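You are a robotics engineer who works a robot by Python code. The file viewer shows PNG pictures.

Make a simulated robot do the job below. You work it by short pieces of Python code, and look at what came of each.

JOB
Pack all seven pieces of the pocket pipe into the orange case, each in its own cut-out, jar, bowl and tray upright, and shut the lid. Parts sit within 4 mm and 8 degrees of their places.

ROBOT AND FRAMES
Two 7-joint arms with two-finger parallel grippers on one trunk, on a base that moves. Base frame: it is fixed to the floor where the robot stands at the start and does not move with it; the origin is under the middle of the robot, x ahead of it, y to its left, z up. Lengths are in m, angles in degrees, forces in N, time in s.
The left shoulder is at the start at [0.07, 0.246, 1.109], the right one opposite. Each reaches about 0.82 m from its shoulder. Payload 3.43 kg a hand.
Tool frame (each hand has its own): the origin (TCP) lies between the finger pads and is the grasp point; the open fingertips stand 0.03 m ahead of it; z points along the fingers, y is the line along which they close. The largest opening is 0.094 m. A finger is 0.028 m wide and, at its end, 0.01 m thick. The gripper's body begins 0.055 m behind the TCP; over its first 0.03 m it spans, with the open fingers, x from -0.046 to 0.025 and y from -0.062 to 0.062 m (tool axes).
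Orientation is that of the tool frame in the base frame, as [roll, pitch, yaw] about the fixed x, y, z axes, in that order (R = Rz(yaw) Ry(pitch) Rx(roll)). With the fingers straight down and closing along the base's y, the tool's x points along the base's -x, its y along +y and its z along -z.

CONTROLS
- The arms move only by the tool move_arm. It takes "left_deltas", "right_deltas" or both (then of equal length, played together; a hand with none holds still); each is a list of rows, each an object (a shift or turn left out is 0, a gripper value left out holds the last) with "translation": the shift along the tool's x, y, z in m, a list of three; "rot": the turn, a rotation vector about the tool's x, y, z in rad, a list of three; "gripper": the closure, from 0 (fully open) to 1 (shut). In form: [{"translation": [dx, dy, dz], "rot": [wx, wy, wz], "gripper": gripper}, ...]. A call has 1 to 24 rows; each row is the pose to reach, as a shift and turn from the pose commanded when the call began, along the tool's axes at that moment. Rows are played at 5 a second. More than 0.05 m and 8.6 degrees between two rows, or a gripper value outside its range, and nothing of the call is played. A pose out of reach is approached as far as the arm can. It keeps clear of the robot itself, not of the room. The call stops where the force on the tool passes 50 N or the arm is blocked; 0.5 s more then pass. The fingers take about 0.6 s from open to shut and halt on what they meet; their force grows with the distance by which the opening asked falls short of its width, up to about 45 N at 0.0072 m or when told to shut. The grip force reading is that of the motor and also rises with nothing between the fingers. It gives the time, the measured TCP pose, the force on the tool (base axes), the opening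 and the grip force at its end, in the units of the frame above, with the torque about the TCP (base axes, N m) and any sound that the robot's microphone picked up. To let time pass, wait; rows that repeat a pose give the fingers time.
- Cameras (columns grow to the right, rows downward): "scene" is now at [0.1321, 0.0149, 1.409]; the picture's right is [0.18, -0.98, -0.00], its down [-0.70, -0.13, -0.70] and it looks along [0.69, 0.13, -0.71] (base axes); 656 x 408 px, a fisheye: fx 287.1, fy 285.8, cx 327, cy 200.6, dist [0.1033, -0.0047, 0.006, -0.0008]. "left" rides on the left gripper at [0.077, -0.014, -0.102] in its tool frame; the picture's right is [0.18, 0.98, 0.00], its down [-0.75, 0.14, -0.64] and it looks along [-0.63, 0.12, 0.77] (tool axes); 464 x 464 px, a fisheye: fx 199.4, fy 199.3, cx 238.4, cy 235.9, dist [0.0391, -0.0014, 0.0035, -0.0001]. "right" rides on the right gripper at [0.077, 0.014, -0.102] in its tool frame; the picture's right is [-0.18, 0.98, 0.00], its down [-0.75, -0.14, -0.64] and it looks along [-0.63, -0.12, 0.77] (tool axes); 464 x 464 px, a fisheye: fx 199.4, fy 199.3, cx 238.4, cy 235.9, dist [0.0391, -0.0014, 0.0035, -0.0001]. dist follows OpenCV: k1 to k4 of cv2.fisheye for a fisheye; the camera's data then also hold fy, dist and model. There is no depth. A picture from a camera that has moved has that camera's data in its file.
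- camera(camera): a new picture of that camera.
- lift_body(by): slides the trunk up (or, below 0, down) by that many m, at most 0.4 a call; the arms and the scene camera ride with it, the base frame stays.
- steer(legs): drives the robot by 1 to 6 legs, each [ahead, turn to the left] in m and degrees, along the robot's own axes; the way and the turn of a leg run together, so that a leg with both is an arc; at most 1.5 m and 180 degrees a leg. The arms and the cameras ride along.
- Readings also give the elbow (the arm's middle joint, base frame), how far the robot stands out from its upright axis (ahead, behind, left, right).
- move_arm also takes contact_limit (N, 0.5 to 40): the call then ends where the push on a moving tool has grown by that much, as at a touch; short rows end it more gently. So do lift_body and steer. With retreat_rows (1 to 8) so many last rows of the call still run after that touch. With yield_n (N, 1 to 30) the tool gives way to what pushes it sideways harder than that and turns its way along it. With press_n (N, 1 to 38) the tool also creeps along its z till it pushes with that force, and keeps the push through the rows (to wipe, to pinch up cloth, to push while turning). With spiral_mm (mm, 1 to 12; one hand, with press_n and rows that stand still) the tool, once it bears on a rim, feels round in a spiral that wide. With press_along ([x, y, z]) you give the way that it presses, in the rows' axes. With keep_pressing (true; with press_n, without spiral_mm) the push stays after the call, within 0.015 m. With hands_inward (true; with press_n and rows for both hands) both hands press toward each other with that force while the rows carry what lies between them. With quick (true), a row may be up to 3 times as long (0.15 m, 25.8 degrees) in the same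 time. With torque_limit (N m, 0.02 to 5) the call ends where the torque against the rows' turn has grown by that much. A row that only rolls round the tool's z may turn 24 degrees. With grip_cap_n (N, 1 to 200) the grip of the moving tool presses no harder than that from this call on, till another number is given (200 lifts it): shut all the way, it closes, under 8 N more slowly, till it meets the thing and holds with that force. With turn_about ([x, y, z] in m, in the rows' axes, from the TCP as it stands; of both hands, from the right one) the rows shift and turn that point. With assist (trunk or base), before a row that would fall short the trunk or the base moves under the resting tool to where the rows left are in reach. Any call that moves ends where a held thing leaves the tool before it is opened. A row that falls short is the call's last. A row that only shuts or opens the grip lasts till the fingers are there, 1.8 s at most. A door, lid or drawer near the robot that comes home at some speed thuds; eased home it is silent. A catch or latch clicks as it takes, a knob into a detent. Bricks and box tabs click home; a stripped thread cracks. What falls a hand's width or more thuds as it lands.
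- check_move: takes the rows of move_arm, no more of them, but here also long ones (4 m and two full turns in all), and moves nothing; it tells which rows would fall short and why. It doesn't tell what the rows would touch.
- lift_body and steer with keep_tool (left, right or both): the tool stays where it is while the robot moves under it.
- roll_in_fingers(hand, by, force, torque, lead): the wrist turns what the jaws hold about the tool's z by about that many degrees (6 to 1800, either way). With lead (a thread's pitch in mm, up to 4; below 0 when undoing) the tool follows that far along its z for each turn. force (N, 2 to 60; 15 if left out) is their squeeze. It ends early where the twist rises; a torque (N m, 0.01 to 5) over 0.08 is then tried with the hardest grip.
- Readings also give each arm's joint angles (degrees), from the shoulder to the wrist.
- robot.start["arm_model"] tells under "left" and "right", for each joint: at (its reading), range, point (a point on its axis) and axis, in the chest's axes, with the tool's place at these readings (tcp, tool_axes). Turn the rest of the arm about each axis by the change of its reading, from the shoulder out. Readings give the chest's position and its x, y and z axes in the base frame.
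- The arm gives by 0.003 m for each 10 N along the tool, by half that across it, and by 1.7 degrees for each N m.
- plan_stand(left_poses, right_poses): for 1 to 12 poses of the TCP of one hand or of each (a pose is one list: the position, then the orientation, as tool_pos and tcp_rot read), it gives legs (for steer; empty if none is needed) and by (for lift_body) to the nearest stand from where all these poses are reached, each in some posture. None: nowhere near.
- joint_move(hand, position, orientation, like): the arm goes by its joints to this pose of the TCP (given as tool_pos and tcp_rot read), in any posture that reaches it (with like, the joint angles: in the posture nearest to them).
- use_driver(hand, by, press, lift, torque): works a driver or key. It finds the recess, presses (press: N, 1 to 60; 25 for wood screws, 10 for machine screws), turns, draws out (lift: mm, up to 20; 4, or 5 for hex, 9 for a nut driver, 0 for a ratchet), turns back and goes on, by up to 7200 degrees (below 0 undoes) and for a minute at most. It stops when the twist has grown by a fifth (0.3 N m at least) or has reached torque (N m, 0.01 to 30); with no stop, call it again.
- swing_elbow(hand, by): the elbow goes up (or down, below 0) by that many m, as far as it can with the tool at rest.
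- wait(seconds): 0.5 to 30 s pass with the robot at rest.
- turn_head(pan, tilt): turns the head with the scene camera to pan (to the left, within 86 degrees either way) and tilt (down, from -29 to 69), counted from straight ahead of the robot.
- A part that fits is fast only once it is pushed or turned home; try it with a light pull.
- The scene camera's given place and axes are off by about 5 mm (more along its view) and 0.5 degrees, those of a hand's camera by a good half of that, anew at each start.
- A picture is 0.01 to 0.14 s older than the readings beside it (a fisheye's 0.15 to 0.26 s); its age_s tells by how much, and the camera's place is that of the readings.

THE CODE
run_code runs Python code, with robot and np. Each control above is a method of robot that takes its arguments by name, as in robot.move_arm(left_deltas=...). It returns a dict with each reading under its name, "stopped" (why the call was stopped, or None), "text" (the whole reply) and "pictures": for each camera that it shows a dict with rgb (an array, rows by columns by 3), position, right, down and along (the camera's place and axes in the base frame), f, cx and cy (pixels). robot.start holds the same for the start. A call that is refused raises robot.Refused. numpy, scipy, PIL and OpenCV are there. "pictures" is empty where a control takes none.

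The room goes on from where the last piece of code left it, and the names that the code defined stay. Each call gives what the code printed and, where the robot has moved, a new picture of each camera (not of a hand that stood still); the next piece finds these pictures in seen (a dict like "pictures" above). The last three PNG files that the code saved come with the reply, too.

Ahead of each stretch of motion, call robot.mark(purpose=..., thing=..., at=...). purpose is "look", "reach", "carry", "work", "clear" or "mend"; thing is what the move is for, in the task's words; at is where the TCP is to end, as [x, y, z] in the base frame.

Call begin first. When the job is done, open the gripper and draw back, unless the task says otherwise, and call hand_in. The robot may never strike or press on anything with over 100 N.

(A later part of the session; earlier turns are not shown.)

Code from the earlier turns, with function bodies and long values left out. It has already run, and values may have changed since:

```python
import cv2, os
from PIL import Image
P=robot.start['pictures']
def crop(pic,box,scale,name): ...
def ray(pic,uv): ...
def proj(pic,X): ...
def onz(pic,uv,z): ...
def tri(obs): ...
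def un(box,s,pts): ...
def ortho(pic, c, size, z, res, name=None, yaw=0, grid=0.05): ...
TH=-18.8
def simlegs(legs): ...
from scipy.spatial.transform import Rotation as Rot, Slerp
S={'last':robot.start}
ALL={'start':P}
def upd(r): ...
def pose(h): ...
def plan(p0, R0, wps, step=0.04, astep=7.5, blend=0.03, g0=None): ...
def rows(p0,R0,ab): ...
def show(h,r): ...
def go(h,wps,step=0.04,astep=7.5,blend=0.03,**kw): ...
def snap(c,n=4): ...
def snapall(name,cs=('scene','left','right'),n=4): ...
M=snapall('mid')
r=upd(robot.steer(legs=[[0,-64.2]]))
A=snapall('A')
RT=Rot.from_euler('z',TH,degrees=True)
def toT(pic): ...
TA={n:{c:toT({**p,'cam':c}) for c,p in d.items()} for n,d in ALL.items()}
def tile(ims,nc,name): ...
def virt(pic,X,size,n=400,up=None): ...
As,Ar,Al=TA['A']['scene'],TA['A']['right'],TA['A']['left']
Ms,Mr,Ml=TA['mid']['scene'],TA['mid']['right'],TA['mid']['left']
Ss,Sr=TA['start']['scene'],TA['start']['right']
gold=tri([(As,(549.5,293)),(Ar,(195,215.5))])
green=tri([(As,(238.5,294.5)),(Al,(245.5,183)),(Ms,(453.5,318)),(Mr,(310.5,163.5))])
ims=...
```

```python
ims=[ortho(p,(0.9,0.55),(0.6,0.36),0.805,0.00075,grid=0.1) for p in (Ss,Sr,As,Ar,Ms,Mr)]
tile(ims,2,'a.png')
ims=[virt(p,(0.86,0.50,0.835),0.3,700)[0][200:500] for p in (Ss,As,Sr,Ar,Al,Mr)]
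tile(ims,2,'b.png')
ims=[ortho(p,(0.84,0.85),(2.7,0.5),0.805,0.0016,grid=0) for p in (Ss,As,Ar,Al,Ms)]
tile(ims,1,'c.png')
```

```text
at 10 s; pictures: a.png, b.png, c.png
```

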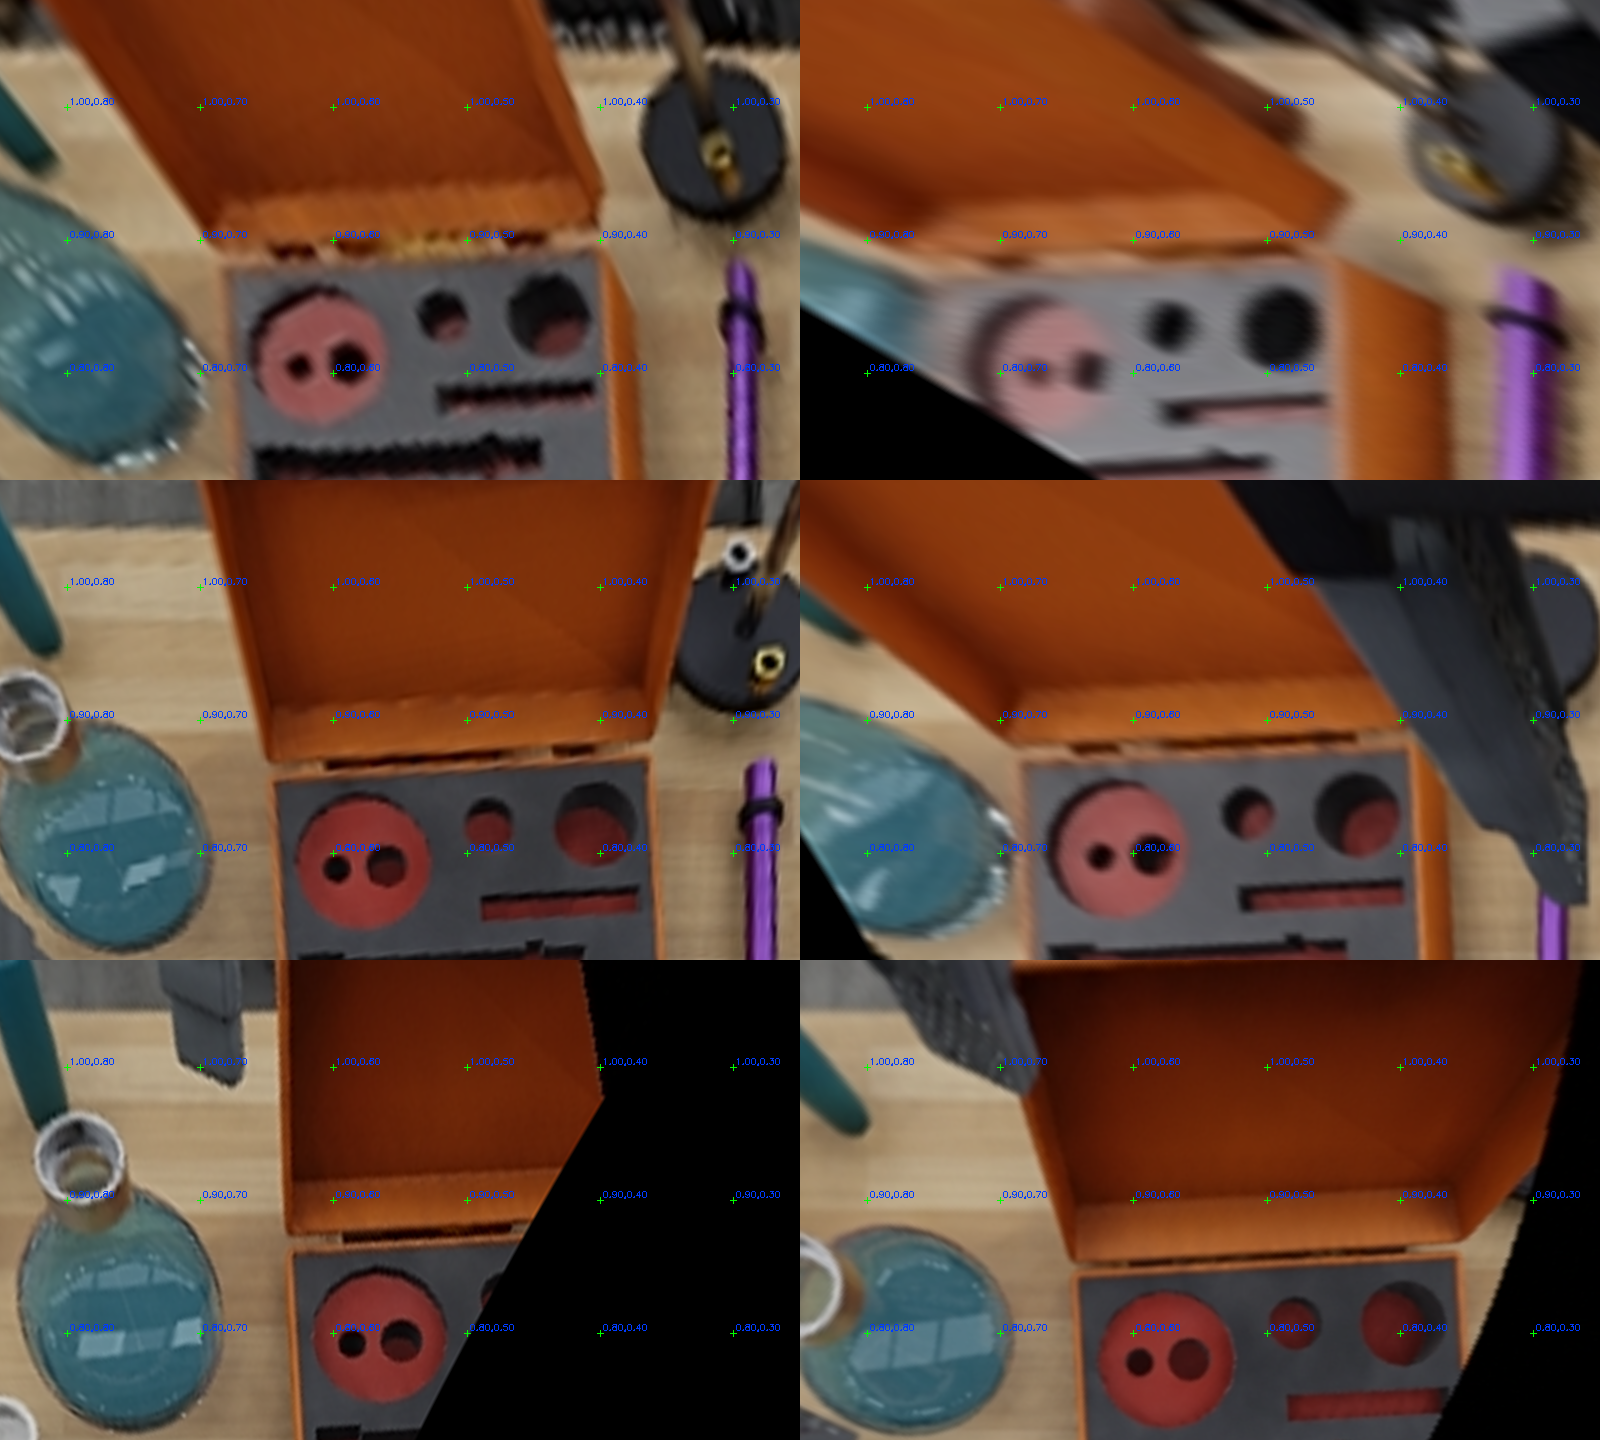

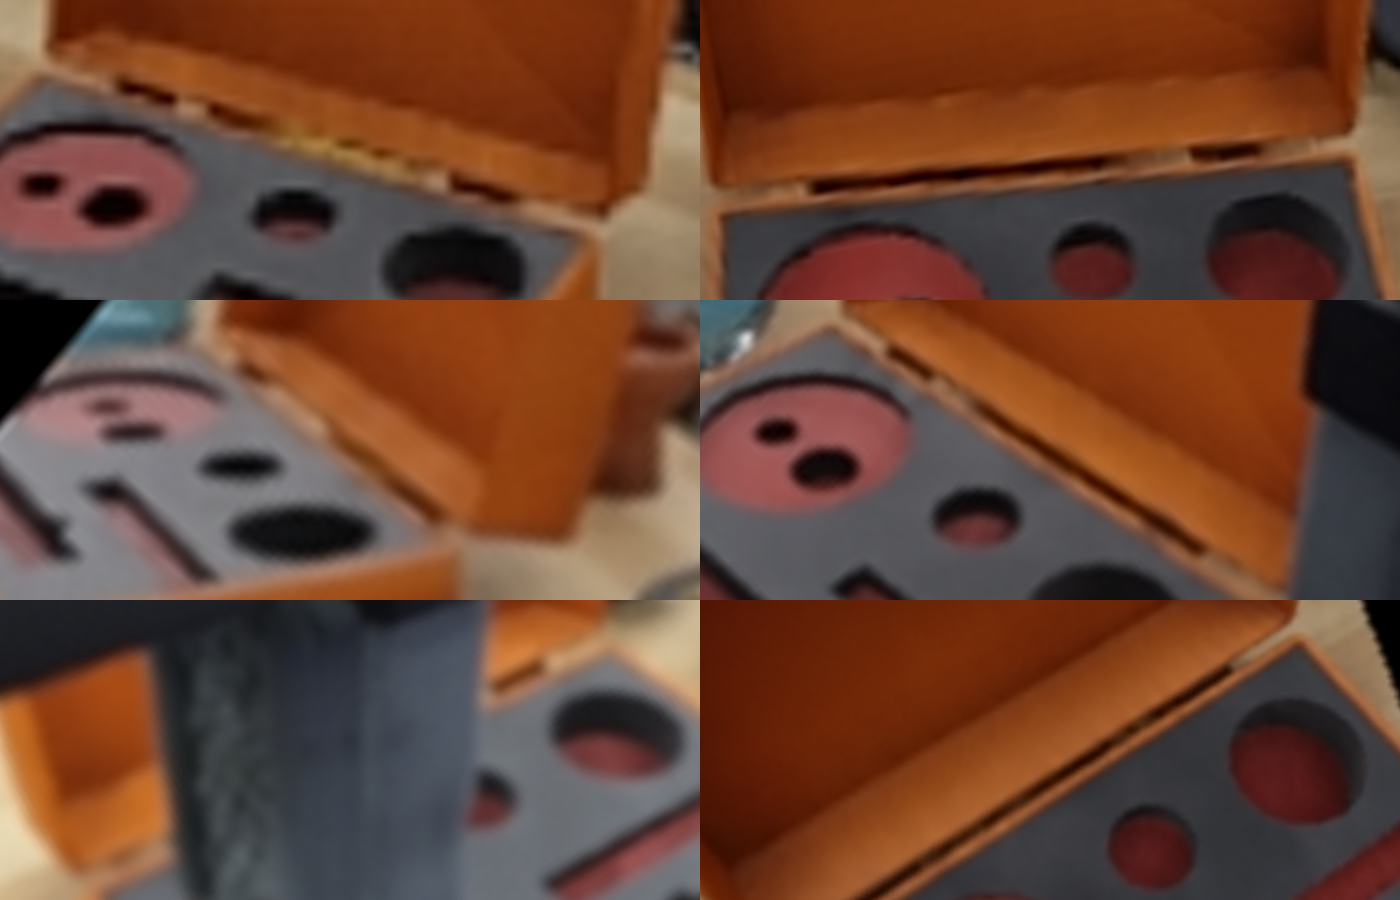

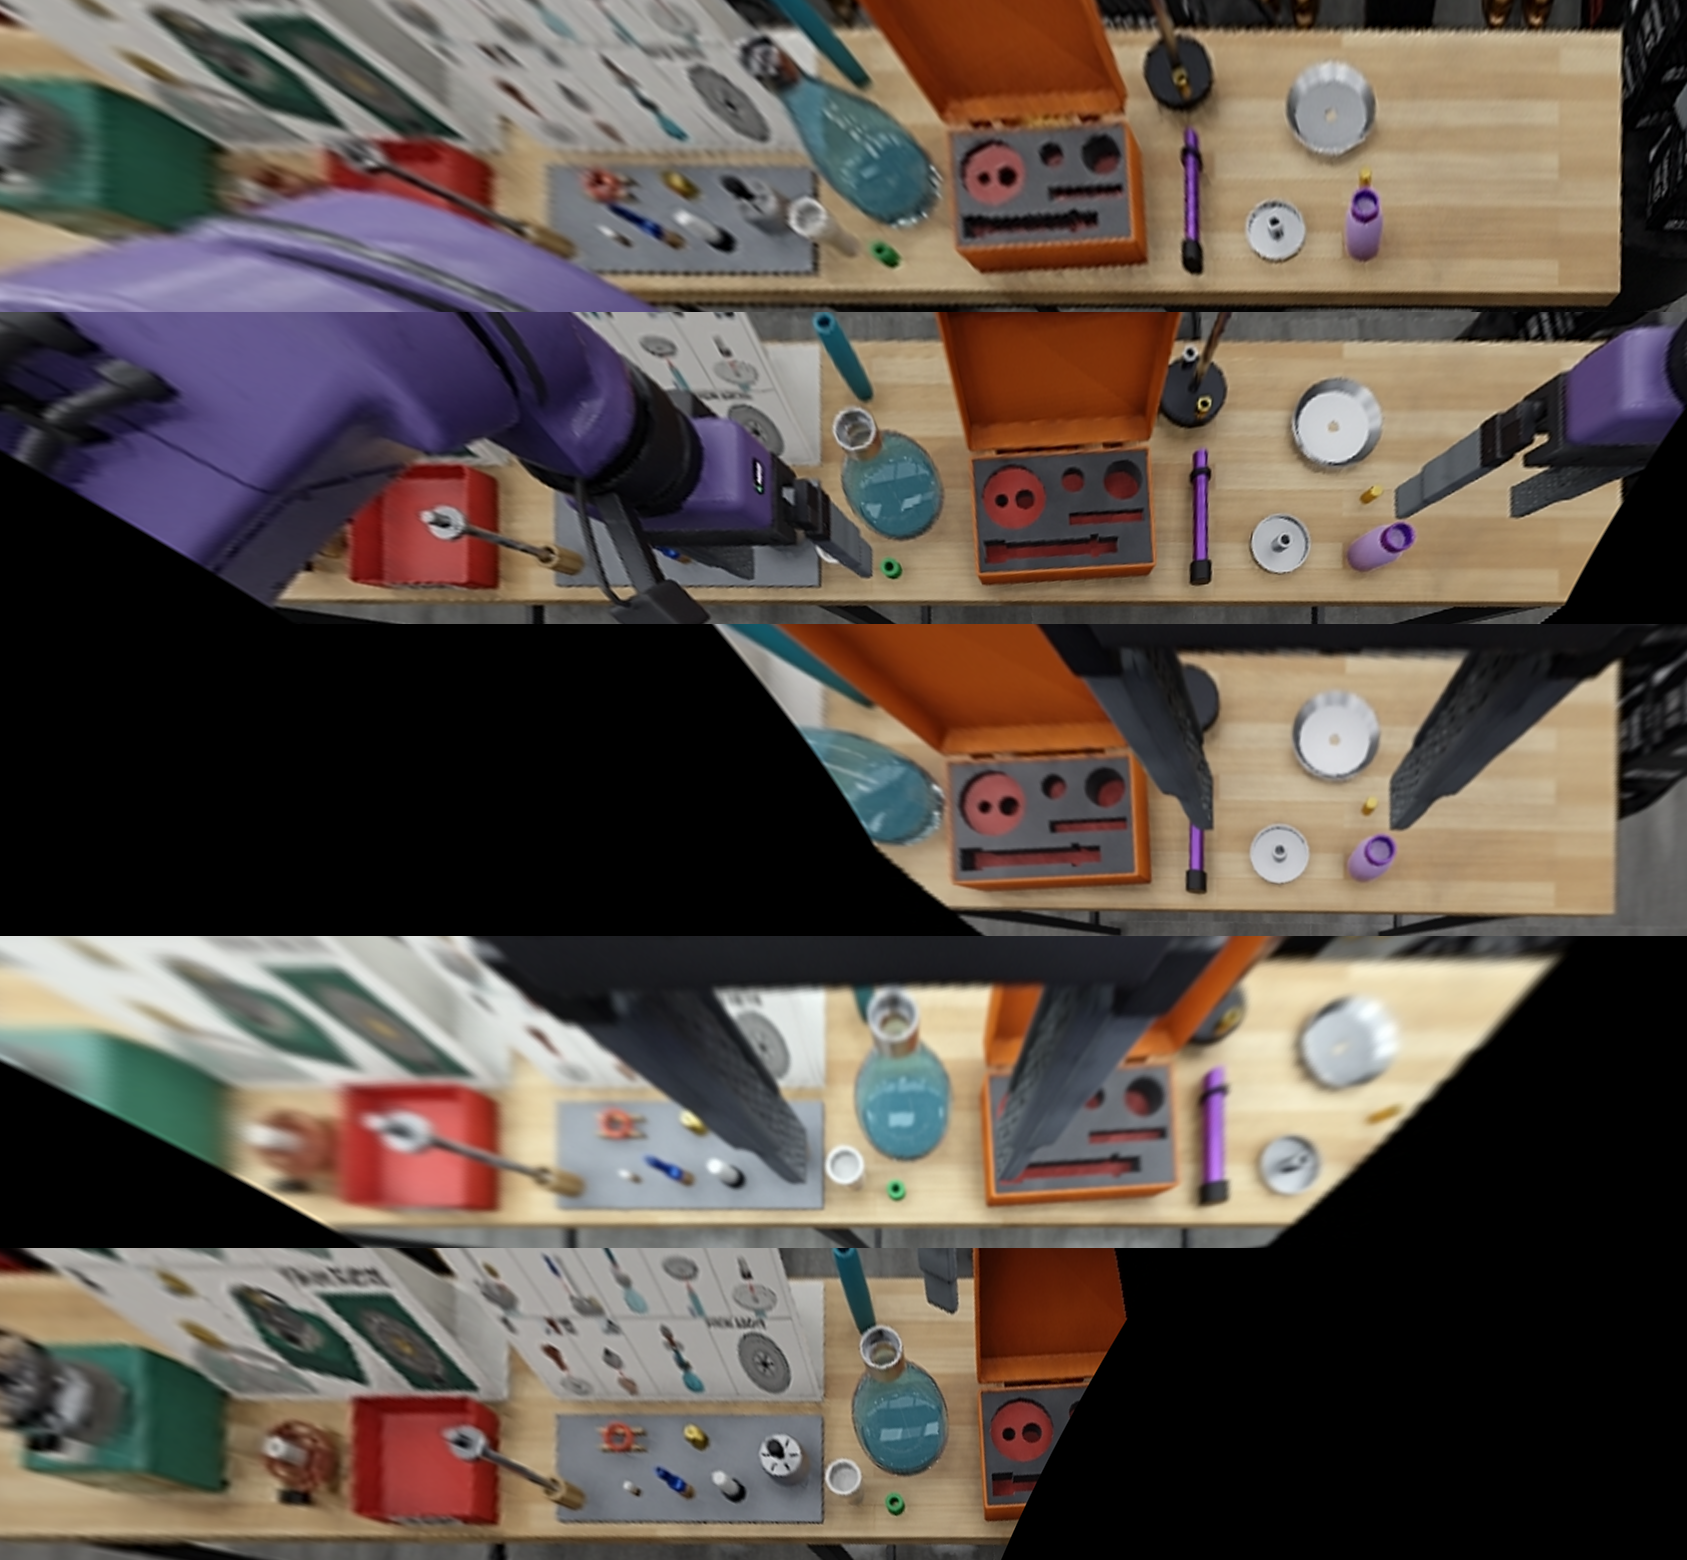

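```python
def vb(p,q):return virt(p,(0.86,0.50,0.835),0.3,700)[2]((q[0],q[1]+200))
print('right end',tri([(Ss,vb(Ss,(428,178))),(As,vb(As,(412,161)))]))
print('left end',tri([(Ss,vb(Ss,(210,113))),(Ar,vb(Ar,(272,108))),(Sr,vb(Sr,(330,145)))]))
ims=[virt(p,(0.95,0.52,1.0),0.34,800)[0][150:650] for p in (Ss,As,Sr,Ar,Al,Mr)]
tile(ims,2,'a.png')
ims=[virt(p,(0.76,0.29,0.81),0.22,530)[0] for p in (Ss,As,Sr,Ar,Al)]
tile(ims,3,'b.png')
crop(A['scene'],(40,90,260,320),5,'c.png')
```

```text
right end (array([0.8675, 0.4701, 0.8226]), [0.0051, 0.0051])
left end (array([0.8851, 0.5877, 0.8036]), [0.0065, 0.0059, 0.0007])
at 10 s; pictures: a.png, b.png, c.png
```

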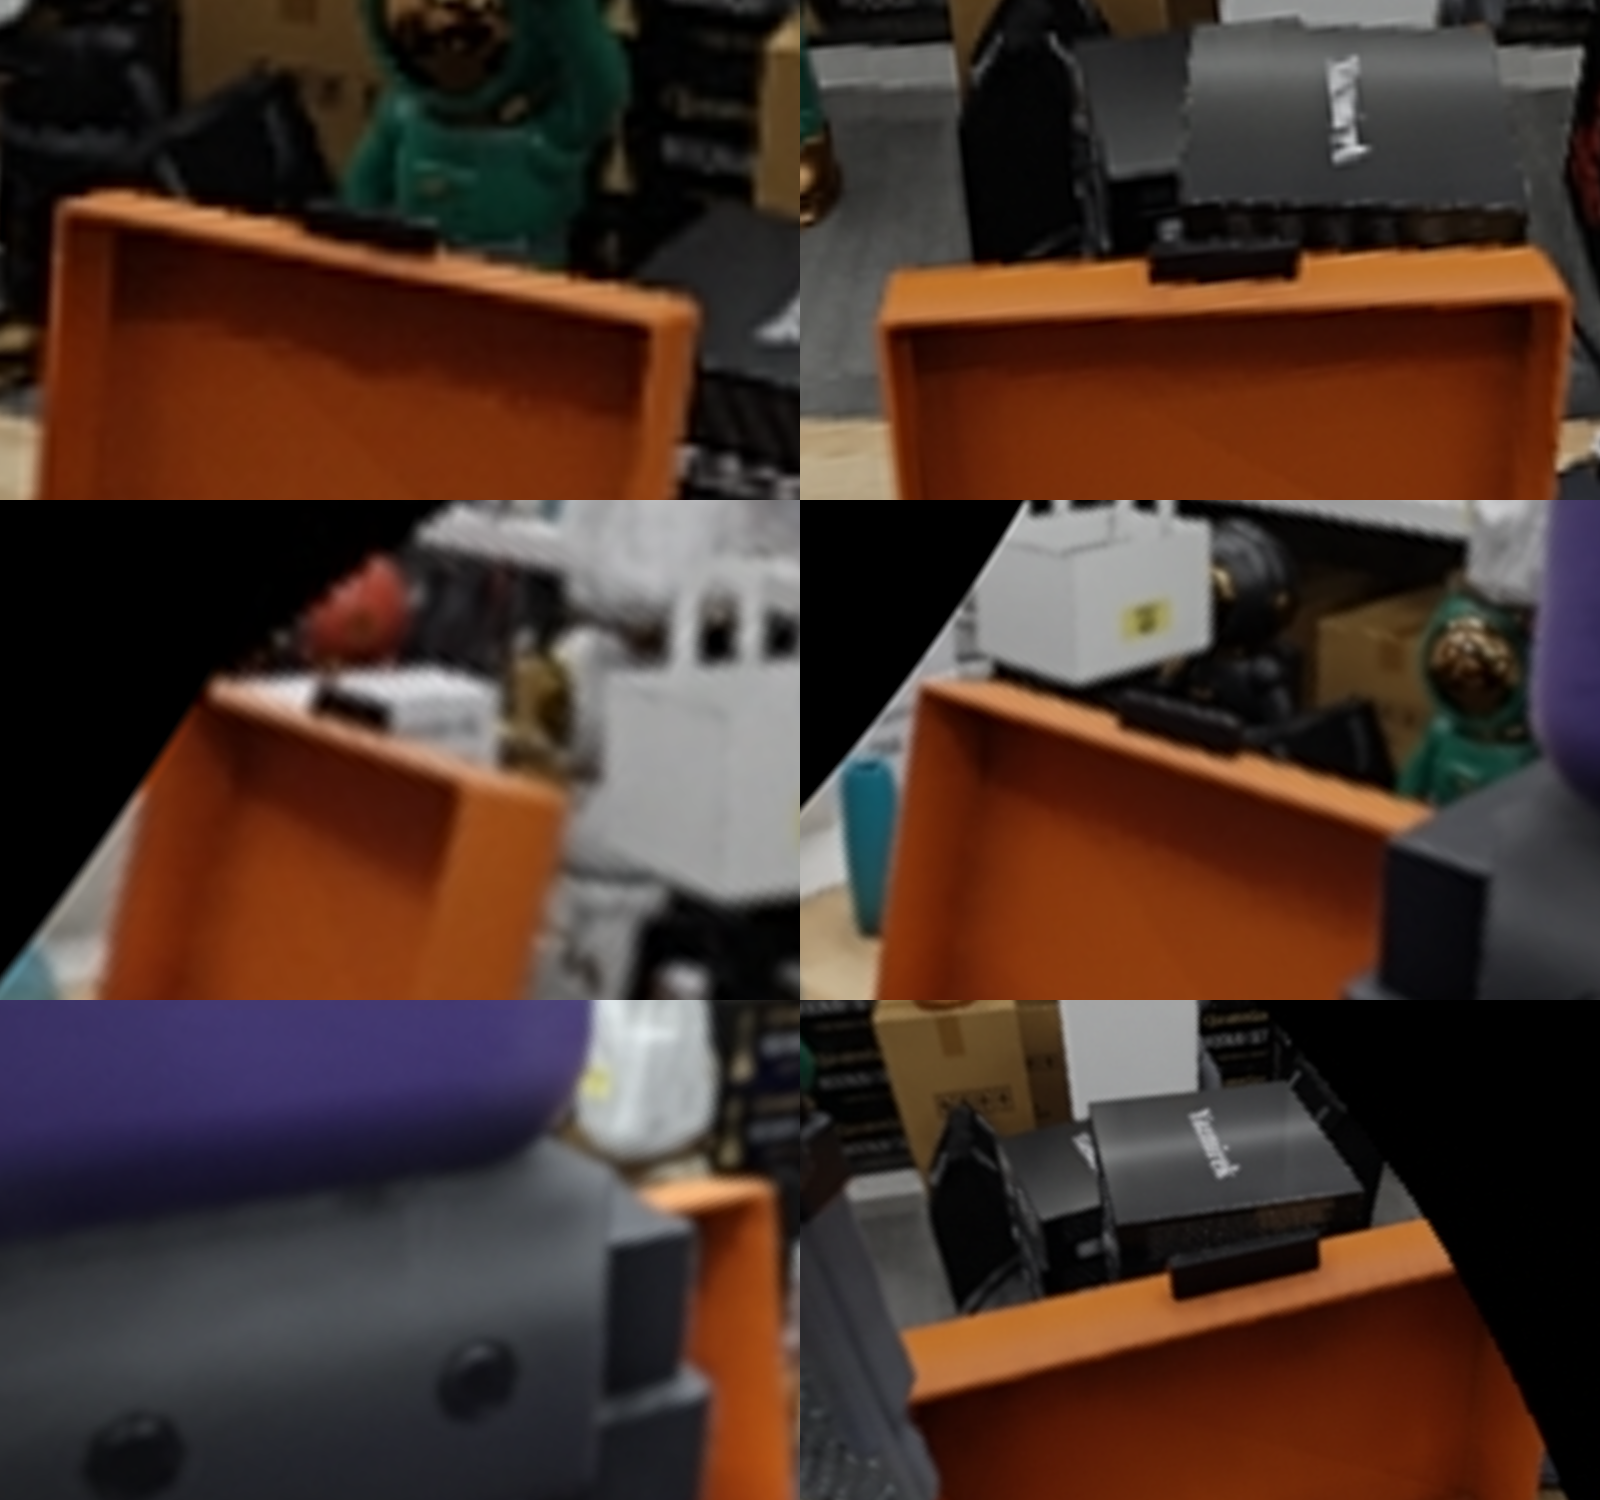

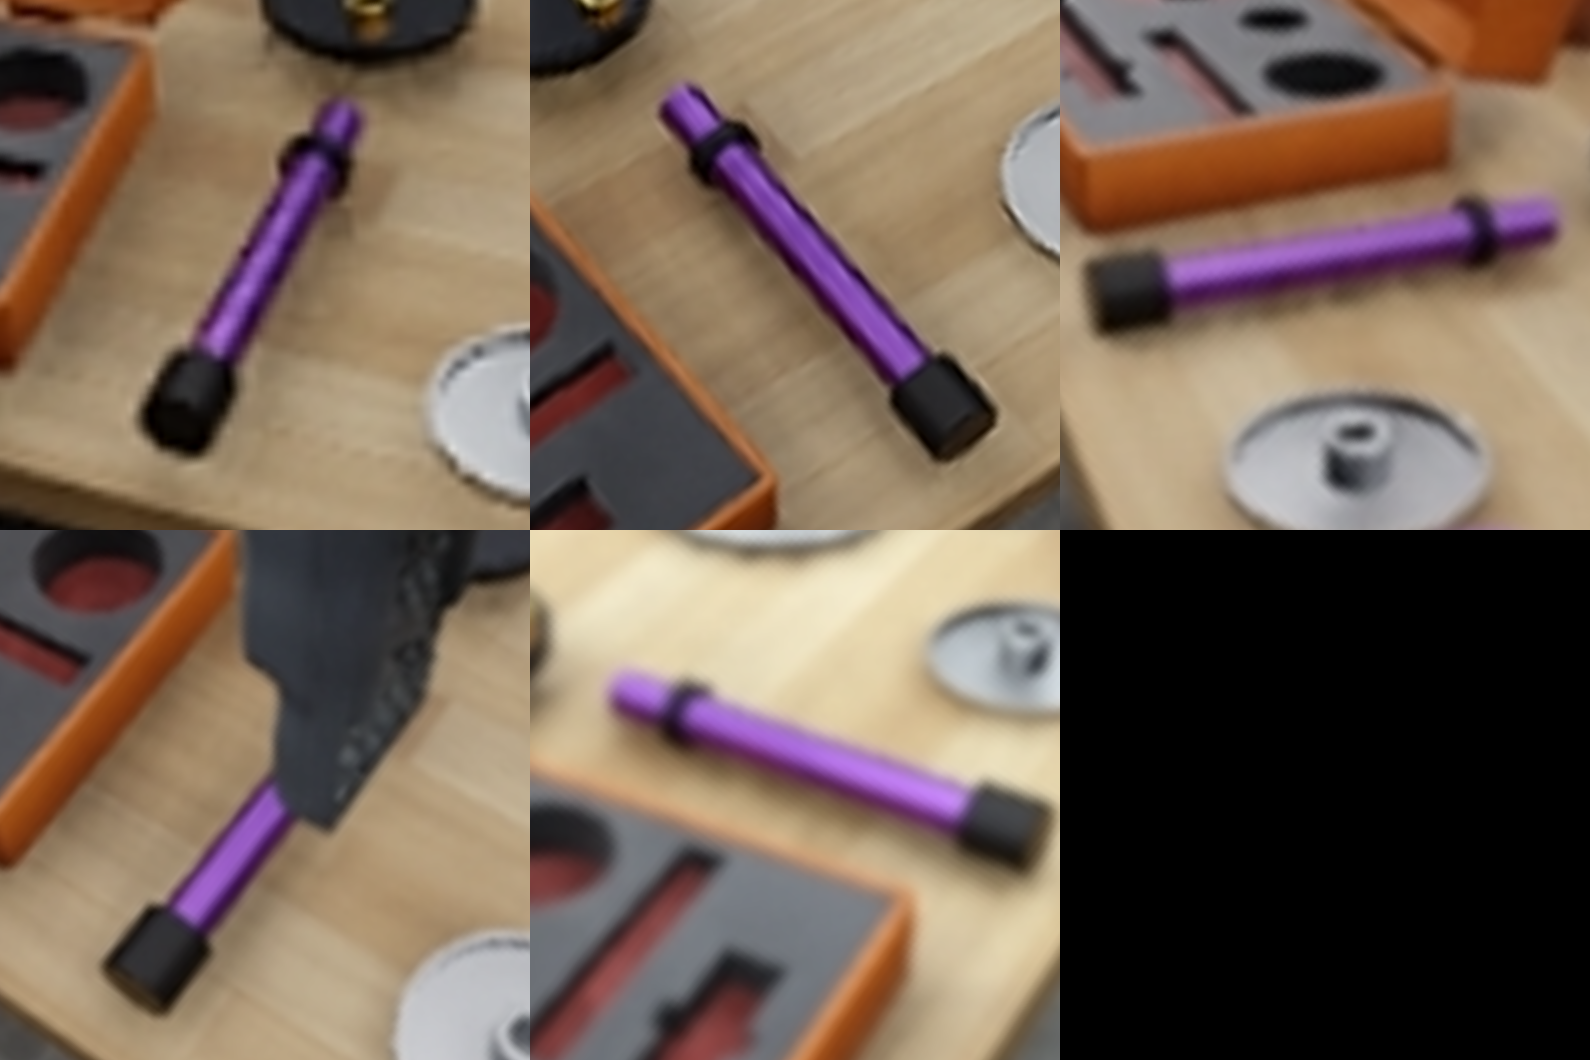

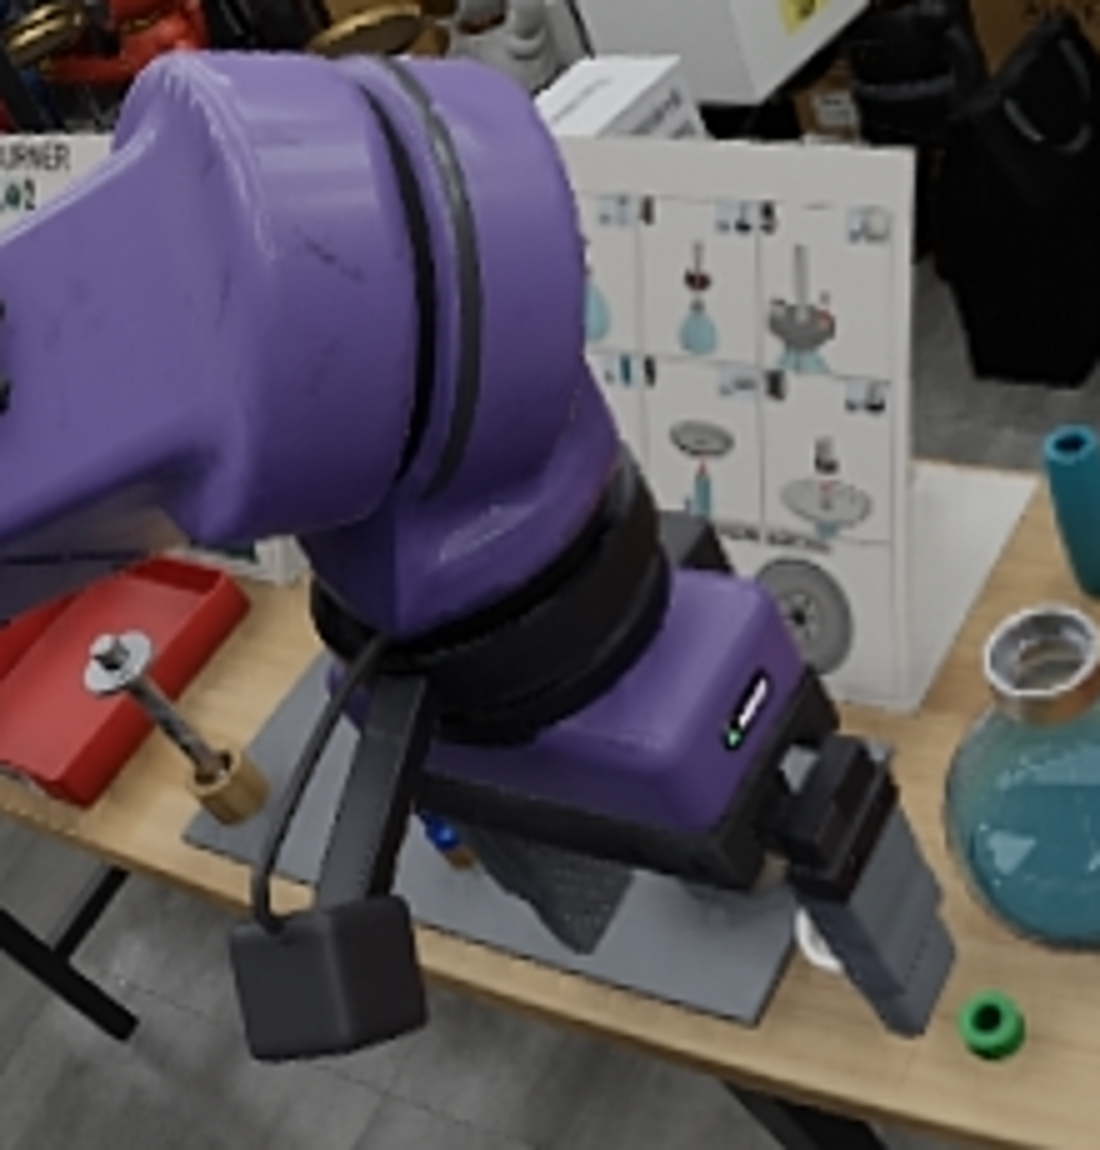

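```python
from scipy.special import ndtr
import time
PR={};X={}
def par(k,v,s):
    X[k]=float(v);PR[k]=(float(v),s)
for c,sp,sr in (('scene',0.004,0.007),('left',0.002,0.004),('right',0.002,0.004)):
    for i in range(6):par(f'{c}{i}',0,sp if i<3 else sr)
    par('blur'+c,{'scene':0.5,'left':1.1,'right':0.7}[c],0.3)
for k,v in dict(zt=0.8,ztop=0.836,yaw=np.radians(2.8),tu=0.777,tv=0.5746,tr=0.048,tz=0.828,su=0.776,sv=0.594,sr=0.0095,sz=0.805,bu=0.778,bv=0.560,br=0.0145,bz=0.81,
  wu=0.803,wv=0.486,wr=0.018,wz=0.821,ju=0.803,jv=0.411,jr=0.029,jz=0.81,mu=0.746,mv=0.435,ml=0.056,mw=0.009,mz=0.826,
  lu=0.700,lv=0.5186,ll=0.1005,lw=0.012,lz=0.818,l1=0.0695,lw1=0.0165,l2=-0.066,l2h=0.006,lw2=0.017,cu=0.755,cv=0.5,ca=0.085,cb=0.131,zrim=0.838,wall=0.004,
  gu=0.793,gv=0.014,gr=0.0085,gh=0.022,nu=0.681,nv=0.769,nr=0.0135,ni=0.007,nh=0.017,
  yu=0.721,yv=0.155,yr=0.046,yh=0.007,yhr=0.011,yhh=0.019,yhi=0.007,ou=0.70,ov=0.838,orr=0.027,oh=0.052,oi=0.022,au=0.706,av=0.018,ar=0.0195,ah=0.066,ai=0.017).items():par(k,v,0.02 if k!='yaw' else 0.05)
PIC={}
def poseT(h):
    p,R=pose(h);return RT.inv().apply(p),RT.inv()*R
def hullmask(pic,sets,grow=3):
    m=np.zeros(pic['rgb'].shape[:2],np.uint8)
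    for pts in sets:
        pts=np.array(pts);d=np.concatenate([pts[i]+(pts[j]-pts[i])*np.linspace(0,1,6)[:,None] for i in range(len(pts)) for j in range(i)])
        cv2.fillConvexPoly(m,cv2.convexHull(np.round(proj(pic,d)).astype(np.int32)),1)
    return cv2.dilate(m,np.ones((2*grow+1,)*2,np.uint8))>0
def handsets(p,R,w):
    o=[]
    for s in (-1,1):
        o.append([(x*a,s*(w/2+y),z) for z,t,a in((0.03,0.008,0.6),(0.005,0.014,1),(-0.055,0.024,1.1)) for x in(-0.014,0.014) for y in(0,t)])
        o.append([(x,s*(w/2+y),z) for z in(-0.045,-0.08) for x in(-0.02,0.02) for y in(0,0.028)])
    o.append([(x,y,z) for x in(-0.046,0.025) for y in(-0.05,0.05) for z in(-0.055,-0.13)])
    return [R.apply(np.array(s))+p for s in o]
def addpic(name,pic,held=None,w=None):
    q=toT(pic);c=q['cam'];H,W=q['rgb'].shape[:2]
    yy,xx=np.mgrid[:H,:W];ok=np.hypot(xx-q['cx'],yy-q['cy'])<(229 if c!='scene' else 360)
    if c!='scene':
        if 'tool' in q:p,R=RT.inv().apply(q['tool'][0]),RT.inv()*q['tool'][1]
        else:p,R=RT.inv().apply(robot.start[c+'_tool_pos']),RT.inv()*Rot.from_euler('xyz',robot.start[c+'_tcp_rot'],degrees=True)
        q['toolT']=(p,R);q['w']=w if w is not None else S['last'][c+'_width']
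        ok&=~hullmask(q,handsets(p,R,q['w'])+([R.apply(np.array(s))+p for s in held] if held is not None else []))
    q['ok']=ok
    q['rays']=ray({**q,'right':np.eye(3)[0],'down':np.eye(3)[1],'along':np.eye(3)[2]},np.stack([xx.ravel(),yy.ravel()],1)).reshape(H,W,3)
    PIC[name]=q
    for i in range(6):par(f'{name}_{i}',0,0.0005 if i<3 else 0.001)
def cal(name,x=None):
    x=x or X;q=dict(PIC[name]);c=q['cam']
    d=np.array([x[f'{c}{i}']+x[f'{name}_{i}'] for i in range(6)])
    R=np.stack([q['right'],q['down'],q['along']],1)
    q['position']=q['position']+R@d[:3];R=R@Rot.from_rotvec(d[3:]).as_matrix()
    q['right'],q['down'],q['along']=R.T;q['R']=R
    return q
class View:
    def __init__(s,p,D,sig):s.p=p;s.a=D[...,0]/D[...,2];s.b=D[...,1]/D[...,2];s.sig=sig;s.D=D
    def at(s,z):return s.p[0]+s.a*(z-s.p[2]),s.p[1]+s.b*(z-s.p[2])
    def px(s,f):
        gy,gx=np.gradient(f);return f/np.maximum(np.hypot(gx,gy),1e-5)
    def circ(s,u,v,r,z):
        a,b=s.at(z);return s.px(r-np.hypot(a-u,b-v))
    def rect(s,u,v,yaw,a0,a1,b0,b1,z):
        a,b=s.at(z);a=a-u;b=b-v;c,n=np.cos(yaw),np.sin(yaw);a,b=a*c+b*n,-a*n+b*c
        return np.minimum.reduce([s.px(a-a0),s.px(a1-a),s.px(b-b0),s.px(b1-b)])
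    def A(s,d):return ndtr(d/s.sig)
def pit(V_,t,f):
    a=V_.A(t);b=V_.A(np.minimum(t,f));return [1-a,a-b,b],t
def f_round(k):return lambda V_,x:pit(V_,V_.circ(x[k+'u'],x[k+'v'],x[k+'r'],x['ztop']),V_.circ(x[k+'u'],x[k+'v'],x[k+'r'],x[k+'z']))
def f_tray(V_,x):
    L,t=f_round('t')(V_,x);return L,np.minimum(t,-V_.circ(x['tu'],x['tv'],0.036,x['tz'])-3)
def f_sub(k):return lambda V_,x:pit(V_,V_.circ(x[k+'u'],x[k+'v'],x[k+'r'],x['tz']),V_.circ(x[k+'u'],x[k+'v'],x[k+'r'],x[k+'z']))
def f_m(V_,x):return pit(V_,*[V_.rect(x['mu'],x['mv'],x['yaw'],-x['mw'],x['mw'],-x['ml'],x['ml'],z) for z in(x['ztop'],x['mz'])])
def f_l(V_,x):
    g=lambda z:np.maximum.reduce([V_.rect(x['lu'],x['lv'],x['yaw'],-w,w,a,b,z) for w,a,b in((x['lw'],-x['ll'],x['ll']),(x['lw1'],x['l1'],x['ll']),(x['lw2'],x['l2']-x['l2h'],x['l2']+x['l2h']))])
    return pit(V_,g(x['ztop']),g(x['lz']))
def f_rim(V_,x):
    t=np.minimum(*[V_.rect(x['cu'],x['cv'],x['yaw'],-x['ca'],x['ca'],-x['cb'],x['cb'],z) for z in(x['ztop'],x['zrim'])]);a=V_.A(t)
    o=V_.rect(x['cu'],x['cv'],x['yaw'],-x['ca']-0.003,x['ca']+0.003,-x['cb']-0.003,x['cb']+0.003,x['zrim'])
    return [1-a,a],np.minimum(o-3,-t-0.5)
def cyl(V_,u,v,r,z0,z1):
    a,b=V_.at(0);z=np.clip(-((a-u)*V_.a+(b-v)*V_.b)/(V_.a**2+V_.b**2+1e-9),z0,z1);return V_.circ(u,v,r,z)
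def f_gold(V_,x):
    t=V_.circ(x['gu'],x['gv'],x['gr'],x['zt']+x['gh']);s=cyl(V_,x['gu'],x['gv'],x['gr'],x['zt'],x['zt']+x['gh']);a=V_.A(s);b=V_.A(t);return [1-a,a-b,b],s
def f_green(V_,x):
    z=x['zt']+x['nh'];s=cyl(V_,x['nu'],x['nv'],x['nr'],x['zt'],z);a=V_.A(s);b=V_.A(V_.circ(x['nu'],x['nv'],x['nr'],z));i=V_.circ(x['nu'],x['nv'],x['ni'],z);c=V_.A(i);d=V_.A(np.minimum(i,V_.circ(x['nu'],x['nv'],x['ni'],x['zt'])));return [1-a+d,a-b,b-c,c-d],s
def f_hub(V_,x):
    z=x['zt']+x['yhh'];s=cyl(V_,x['yu'],x['yv'],x['yhr'],x['zt']+0.002,z);a=V_.A(s);b=V_.A(V_.circ(x['yu'],x['yv'],x['yhr'],z));c=V_.A(V_.circ(x['yu'],x['yv'],x['yhi'],z));return [1-a,a-b,b-c,c],s
def f_dish(V_,x):
    z=x['zt']+x['yh'];t=V_.circ(x['yu'],x['yv'],x['yr'],z);a=V_.A(t);i=V_.circ(x['yu'],x['yv'],x['yr']-0.003,z);b=V_.A(i);c=V_.A(np.minimum(i,V_.circ(x['yu'],x['yv'],x['yr']-0.004,x['zt']+0.002)));return [1-a,a-b,b-c,c],np.minimum(t,-V_.circ(x['yu'],x['yv'],0.034,z)-3)
def f_ring(u,v,r,i,h):
    def f(V_,x):
        z=x['zt']+x[h];t=V_.circ(x[u],x[v],x[r],z);j=V_.circ(x[u],x[v],x[i],z);a=V_.A(t);b=V_.A(j);return [1-a,a-b,b],np.minimum(t,-j)-1
    return f
FE={'t':f_tray,'s':f_sub('s'),'b':f_sub('b'),'w':f_round('w'),'j':f_round('j'),'m':f_m,'l':f_l,'rim':f_rim,'gold':f_gold,'green':f_green,'hub':f_hub,'dish':f_dish,'bowl':f_ring('ou','ov','orr','oi','oh')}
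class Rec(dict):
    def __getitem__(s,k):s.used.add(k);return dict.__getitem__(s,k)
PAT={}
def prep(n,f):
    q=cal(n);D=q['rays']@q['R'].T;good=D[...,2]<-0.05;D[...,2]=np.minimum(D[...,2],-0.05)
    t=FE[f](View(q['position'],D,1),X)[1];m=(t>-3)&q['ok']&cv2.erode(good.astype(np.uint8),np.ones((41,41),np.uint8)).astype(bool)
    if m.sum()<25:return None
    ys,xs=np.nonzero(m);sl=(slice(max(ys.min()-2,0),ys.max()+3),slice(max(xs.min()-2,0),xs.max()+3))
    return dict(n=n,f=f,sl=sl,m=m[sl],rays=q['rays'][sl],img=q['rgb'][sl][m[sl]].astype(float),xy=np.stack([(xs-xs.mean())/(xs.std()+1),(ys-ys.mean())/(ys.std()+1)],1))
def resid(pt,x,w=None):
    q=cal(pt['n'],x);L,_=FE[pt['f']](View(q['position'],pt['rays']@q['R'].T,x['blur'+q['cam']]),x)
    B=np.stack([l[pt['m']] for l in L],1);k=B.shape[1];B=np.concatenate([B,B*pt['xy'][:,:1],B*pt['xy'][:,1:]],1)
    w=np.ones(len(B)) if w is None else w
    reg=np.diag([1e-2]*k+[0.02*len(B)]*(2*k));Bw=B*w[:,None]
    col=np.linalg.solve(Bw.T@B+reg,Bw.T@pt['img']);return pt['img']-B@col
def use(n,fs):
    for f in fs.split():PAT[(n,f)]=None
CACHE={}
def fit(it=6,only=None,verbose=True):
    # patches not in 'only' keep their last linearisation
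    keys=list(X);ix={k:i for i,k in enumerate(keys)}
    for t in range(it):
        H=np.diag([1/PR[k][1]**2 for k in keys]);g=np.array([(X[k]-PR[k][0])/PR[k][1]**2 for k in keys])
        for key in PAT:
            if only is None or key[0] in only or key not in CACHE:
                if PAT[key] is None or t in(2,):PAT[key]=prep(*key)
                pt=PAT[key]
                if pt is None:CACHE[key]=None;continue
                rx=Rec(X);rx.used=set();r=resid(pt,rx);e=np.linalg.norm(r,axis=1);w=1/(1+(e/(3*np.median(e)+2))**2)
                r=resid(pt,X,w);ks=sorted(rx.used);J=[]
                for k in ks:
                    h=1e-2 if k.startswith('blur') else 3e-5;J.append(((resid(pt,{**X,k:X[k]+h},w)-r)/h*np.sqrt(w)[:,None]).ravel())
                J=np.array(J).T;rw=(r*np.sqrt(w)[:,None]).ravel();pt['rms']=np.sqrt(np.mean(r**2));s2=(np.mean(rw**2)+4)*3*max(10,len(w)/30)
                CACHE[key]=(ks,J.T@J/s2,J.T@rw/s2,np.array([X[k] for k in ks]))
            if CACHE[key] is None:continue
            ks,h_,g_,x0=CACHE[key];ii=[ix[k] for k in ks];H[np.ix_(ii,ii)]+=h_;g[ii]+=g_+h_@(np.array([X[k] for k in ks])-x0)
        d=-np.linalg.solve(H+np.diag([0 if k.startswith('blur') else 1/0.006**2 for k in keys]),g)
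        for k,v in zip(keys,d):X[k]+=v
    global SD;SD=dict(zip(keys,np.sqrt(np.diag(np.linalg.inv(H)))))
    if verbose:print('last step',max((abs(v),k) for k,v in zip(keys,d) if not k.startswith('blur')))
def rep(ks):print('  '.join('%s=%.4f(%.1f)'%(k,X[k],SD[k]*1000) for k in ks.split()))
def circ3(u,v,r,z,n=48):
    a=np.linspace(0,2*np.pi,n+1);return np.stack([u+r*np.cos(a),v+r*np.sin(a),np.full(n+1,z)],1)
def rect3(u,v,yaw,a0,a1,b0,b1,z):
    c=np.array([(a0,b0),(a1,b0),(a1,b1),(a0,b1),(a0,b0)]);c=np.concatenate([np.linspace(c[i],c[i+1],8) for i in range(4)])
    return np.stack([u+c[:,0]*np.cos(yaw)-c[:,1]*np.sin(yaw),v+c[:,0]*np.sin(yaw)+c[:,1]*np.cos(yaw),np.full(len(c),z)],1)
def outlines():
    x=X;o=[circ3(x[k+'u'],x[k+'v'],x[k+'r'],x['ztop']) for k in'twj']+[circ3(x[k+'u'],x[k+'v'],x[k+'r'],x['tz']) for k in'sb']
    o+=[rect3(x['mu'],x['mv'],x['yaw'],-x['mw'],x['mw'],-x['ml'],x['ml'],x['ztop']),rect3(x['cu'],x['cv'],x['yaw'],-x['ca'],x['ca'],-x['cb'],x['cb'],x['zrim'])]
    o+=[rect3(x['lu'],x['lv'],x['yaw'],-w,w,a,b,x['ztop']) for w,a,b in((x['lw'],-x['ll'],x['ll']),(x['lw1'],x['l1'],x['ll']),(x['lw2'],x['l2']-x['l2h'],x['l2']+x['l2h']))]
    o+=[circ3(x[u],x[v],x[r],x['zt']+x[h]) for u,v,r,h in(('gu','gv','gr','gh'),('nu','nv','nr','nh'),('yu','yv','yr','yh'),('yu','yv','yhr','yhh'),('ou','ov','orr','oh'),('au','av','ar','ah'))]
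    return o
def over(n,c,size,px=530,extra=(),base=True,up=(1,0,0.3)):
    im,f,_=virt(cal(n),c,size,px,up=up)
    for col,ls in(((0,255,255),outlines() if base else []),((255,255,0),extra)):
        for l in ls:
            u=f(l)
            if np.abs(u).max()<1e4:cv2.polylines(im,[np.round(u*16).astype(np.int32)],False,col,1,cv2.LINE_AA,4)
    return im
for n,a,c in(('Ss','start','scene'),('Sr','start','right'),('Ms','mid','scene'),('Mr','mid','right'),('Ml','mid','left'),('As','A','scene'),('Ar','A','right'),('Al','A','left')):addpic(n,{**ALL[a][c],'cam':c},w=0.094)
tile([np.where(PIC[n]['ok'][...,None],PIC[n]['rgb'],PIC[n]['rgb']//2+np.array([0,60,0],np.uint8)) for n in('Ar','Al')],2,'b.png')
use('As','t s b w j m l rim gold green hub dish');use('Mr','t s b w j m l rim green');use('Ms','t s b green bowl')
t0=time.time();fit(6);print(time.time()-t0)
tile([over(n,(0.755,0.5,0.836),0.3) for n in('Ss','As','Ar','Al','Mr','Ms')],3,'a.png')
```

```text
last step (np.float64(0.001200327149393236), 'sz')
3.3309857845306396
at 10 s; pictures: b.png, a.png
```

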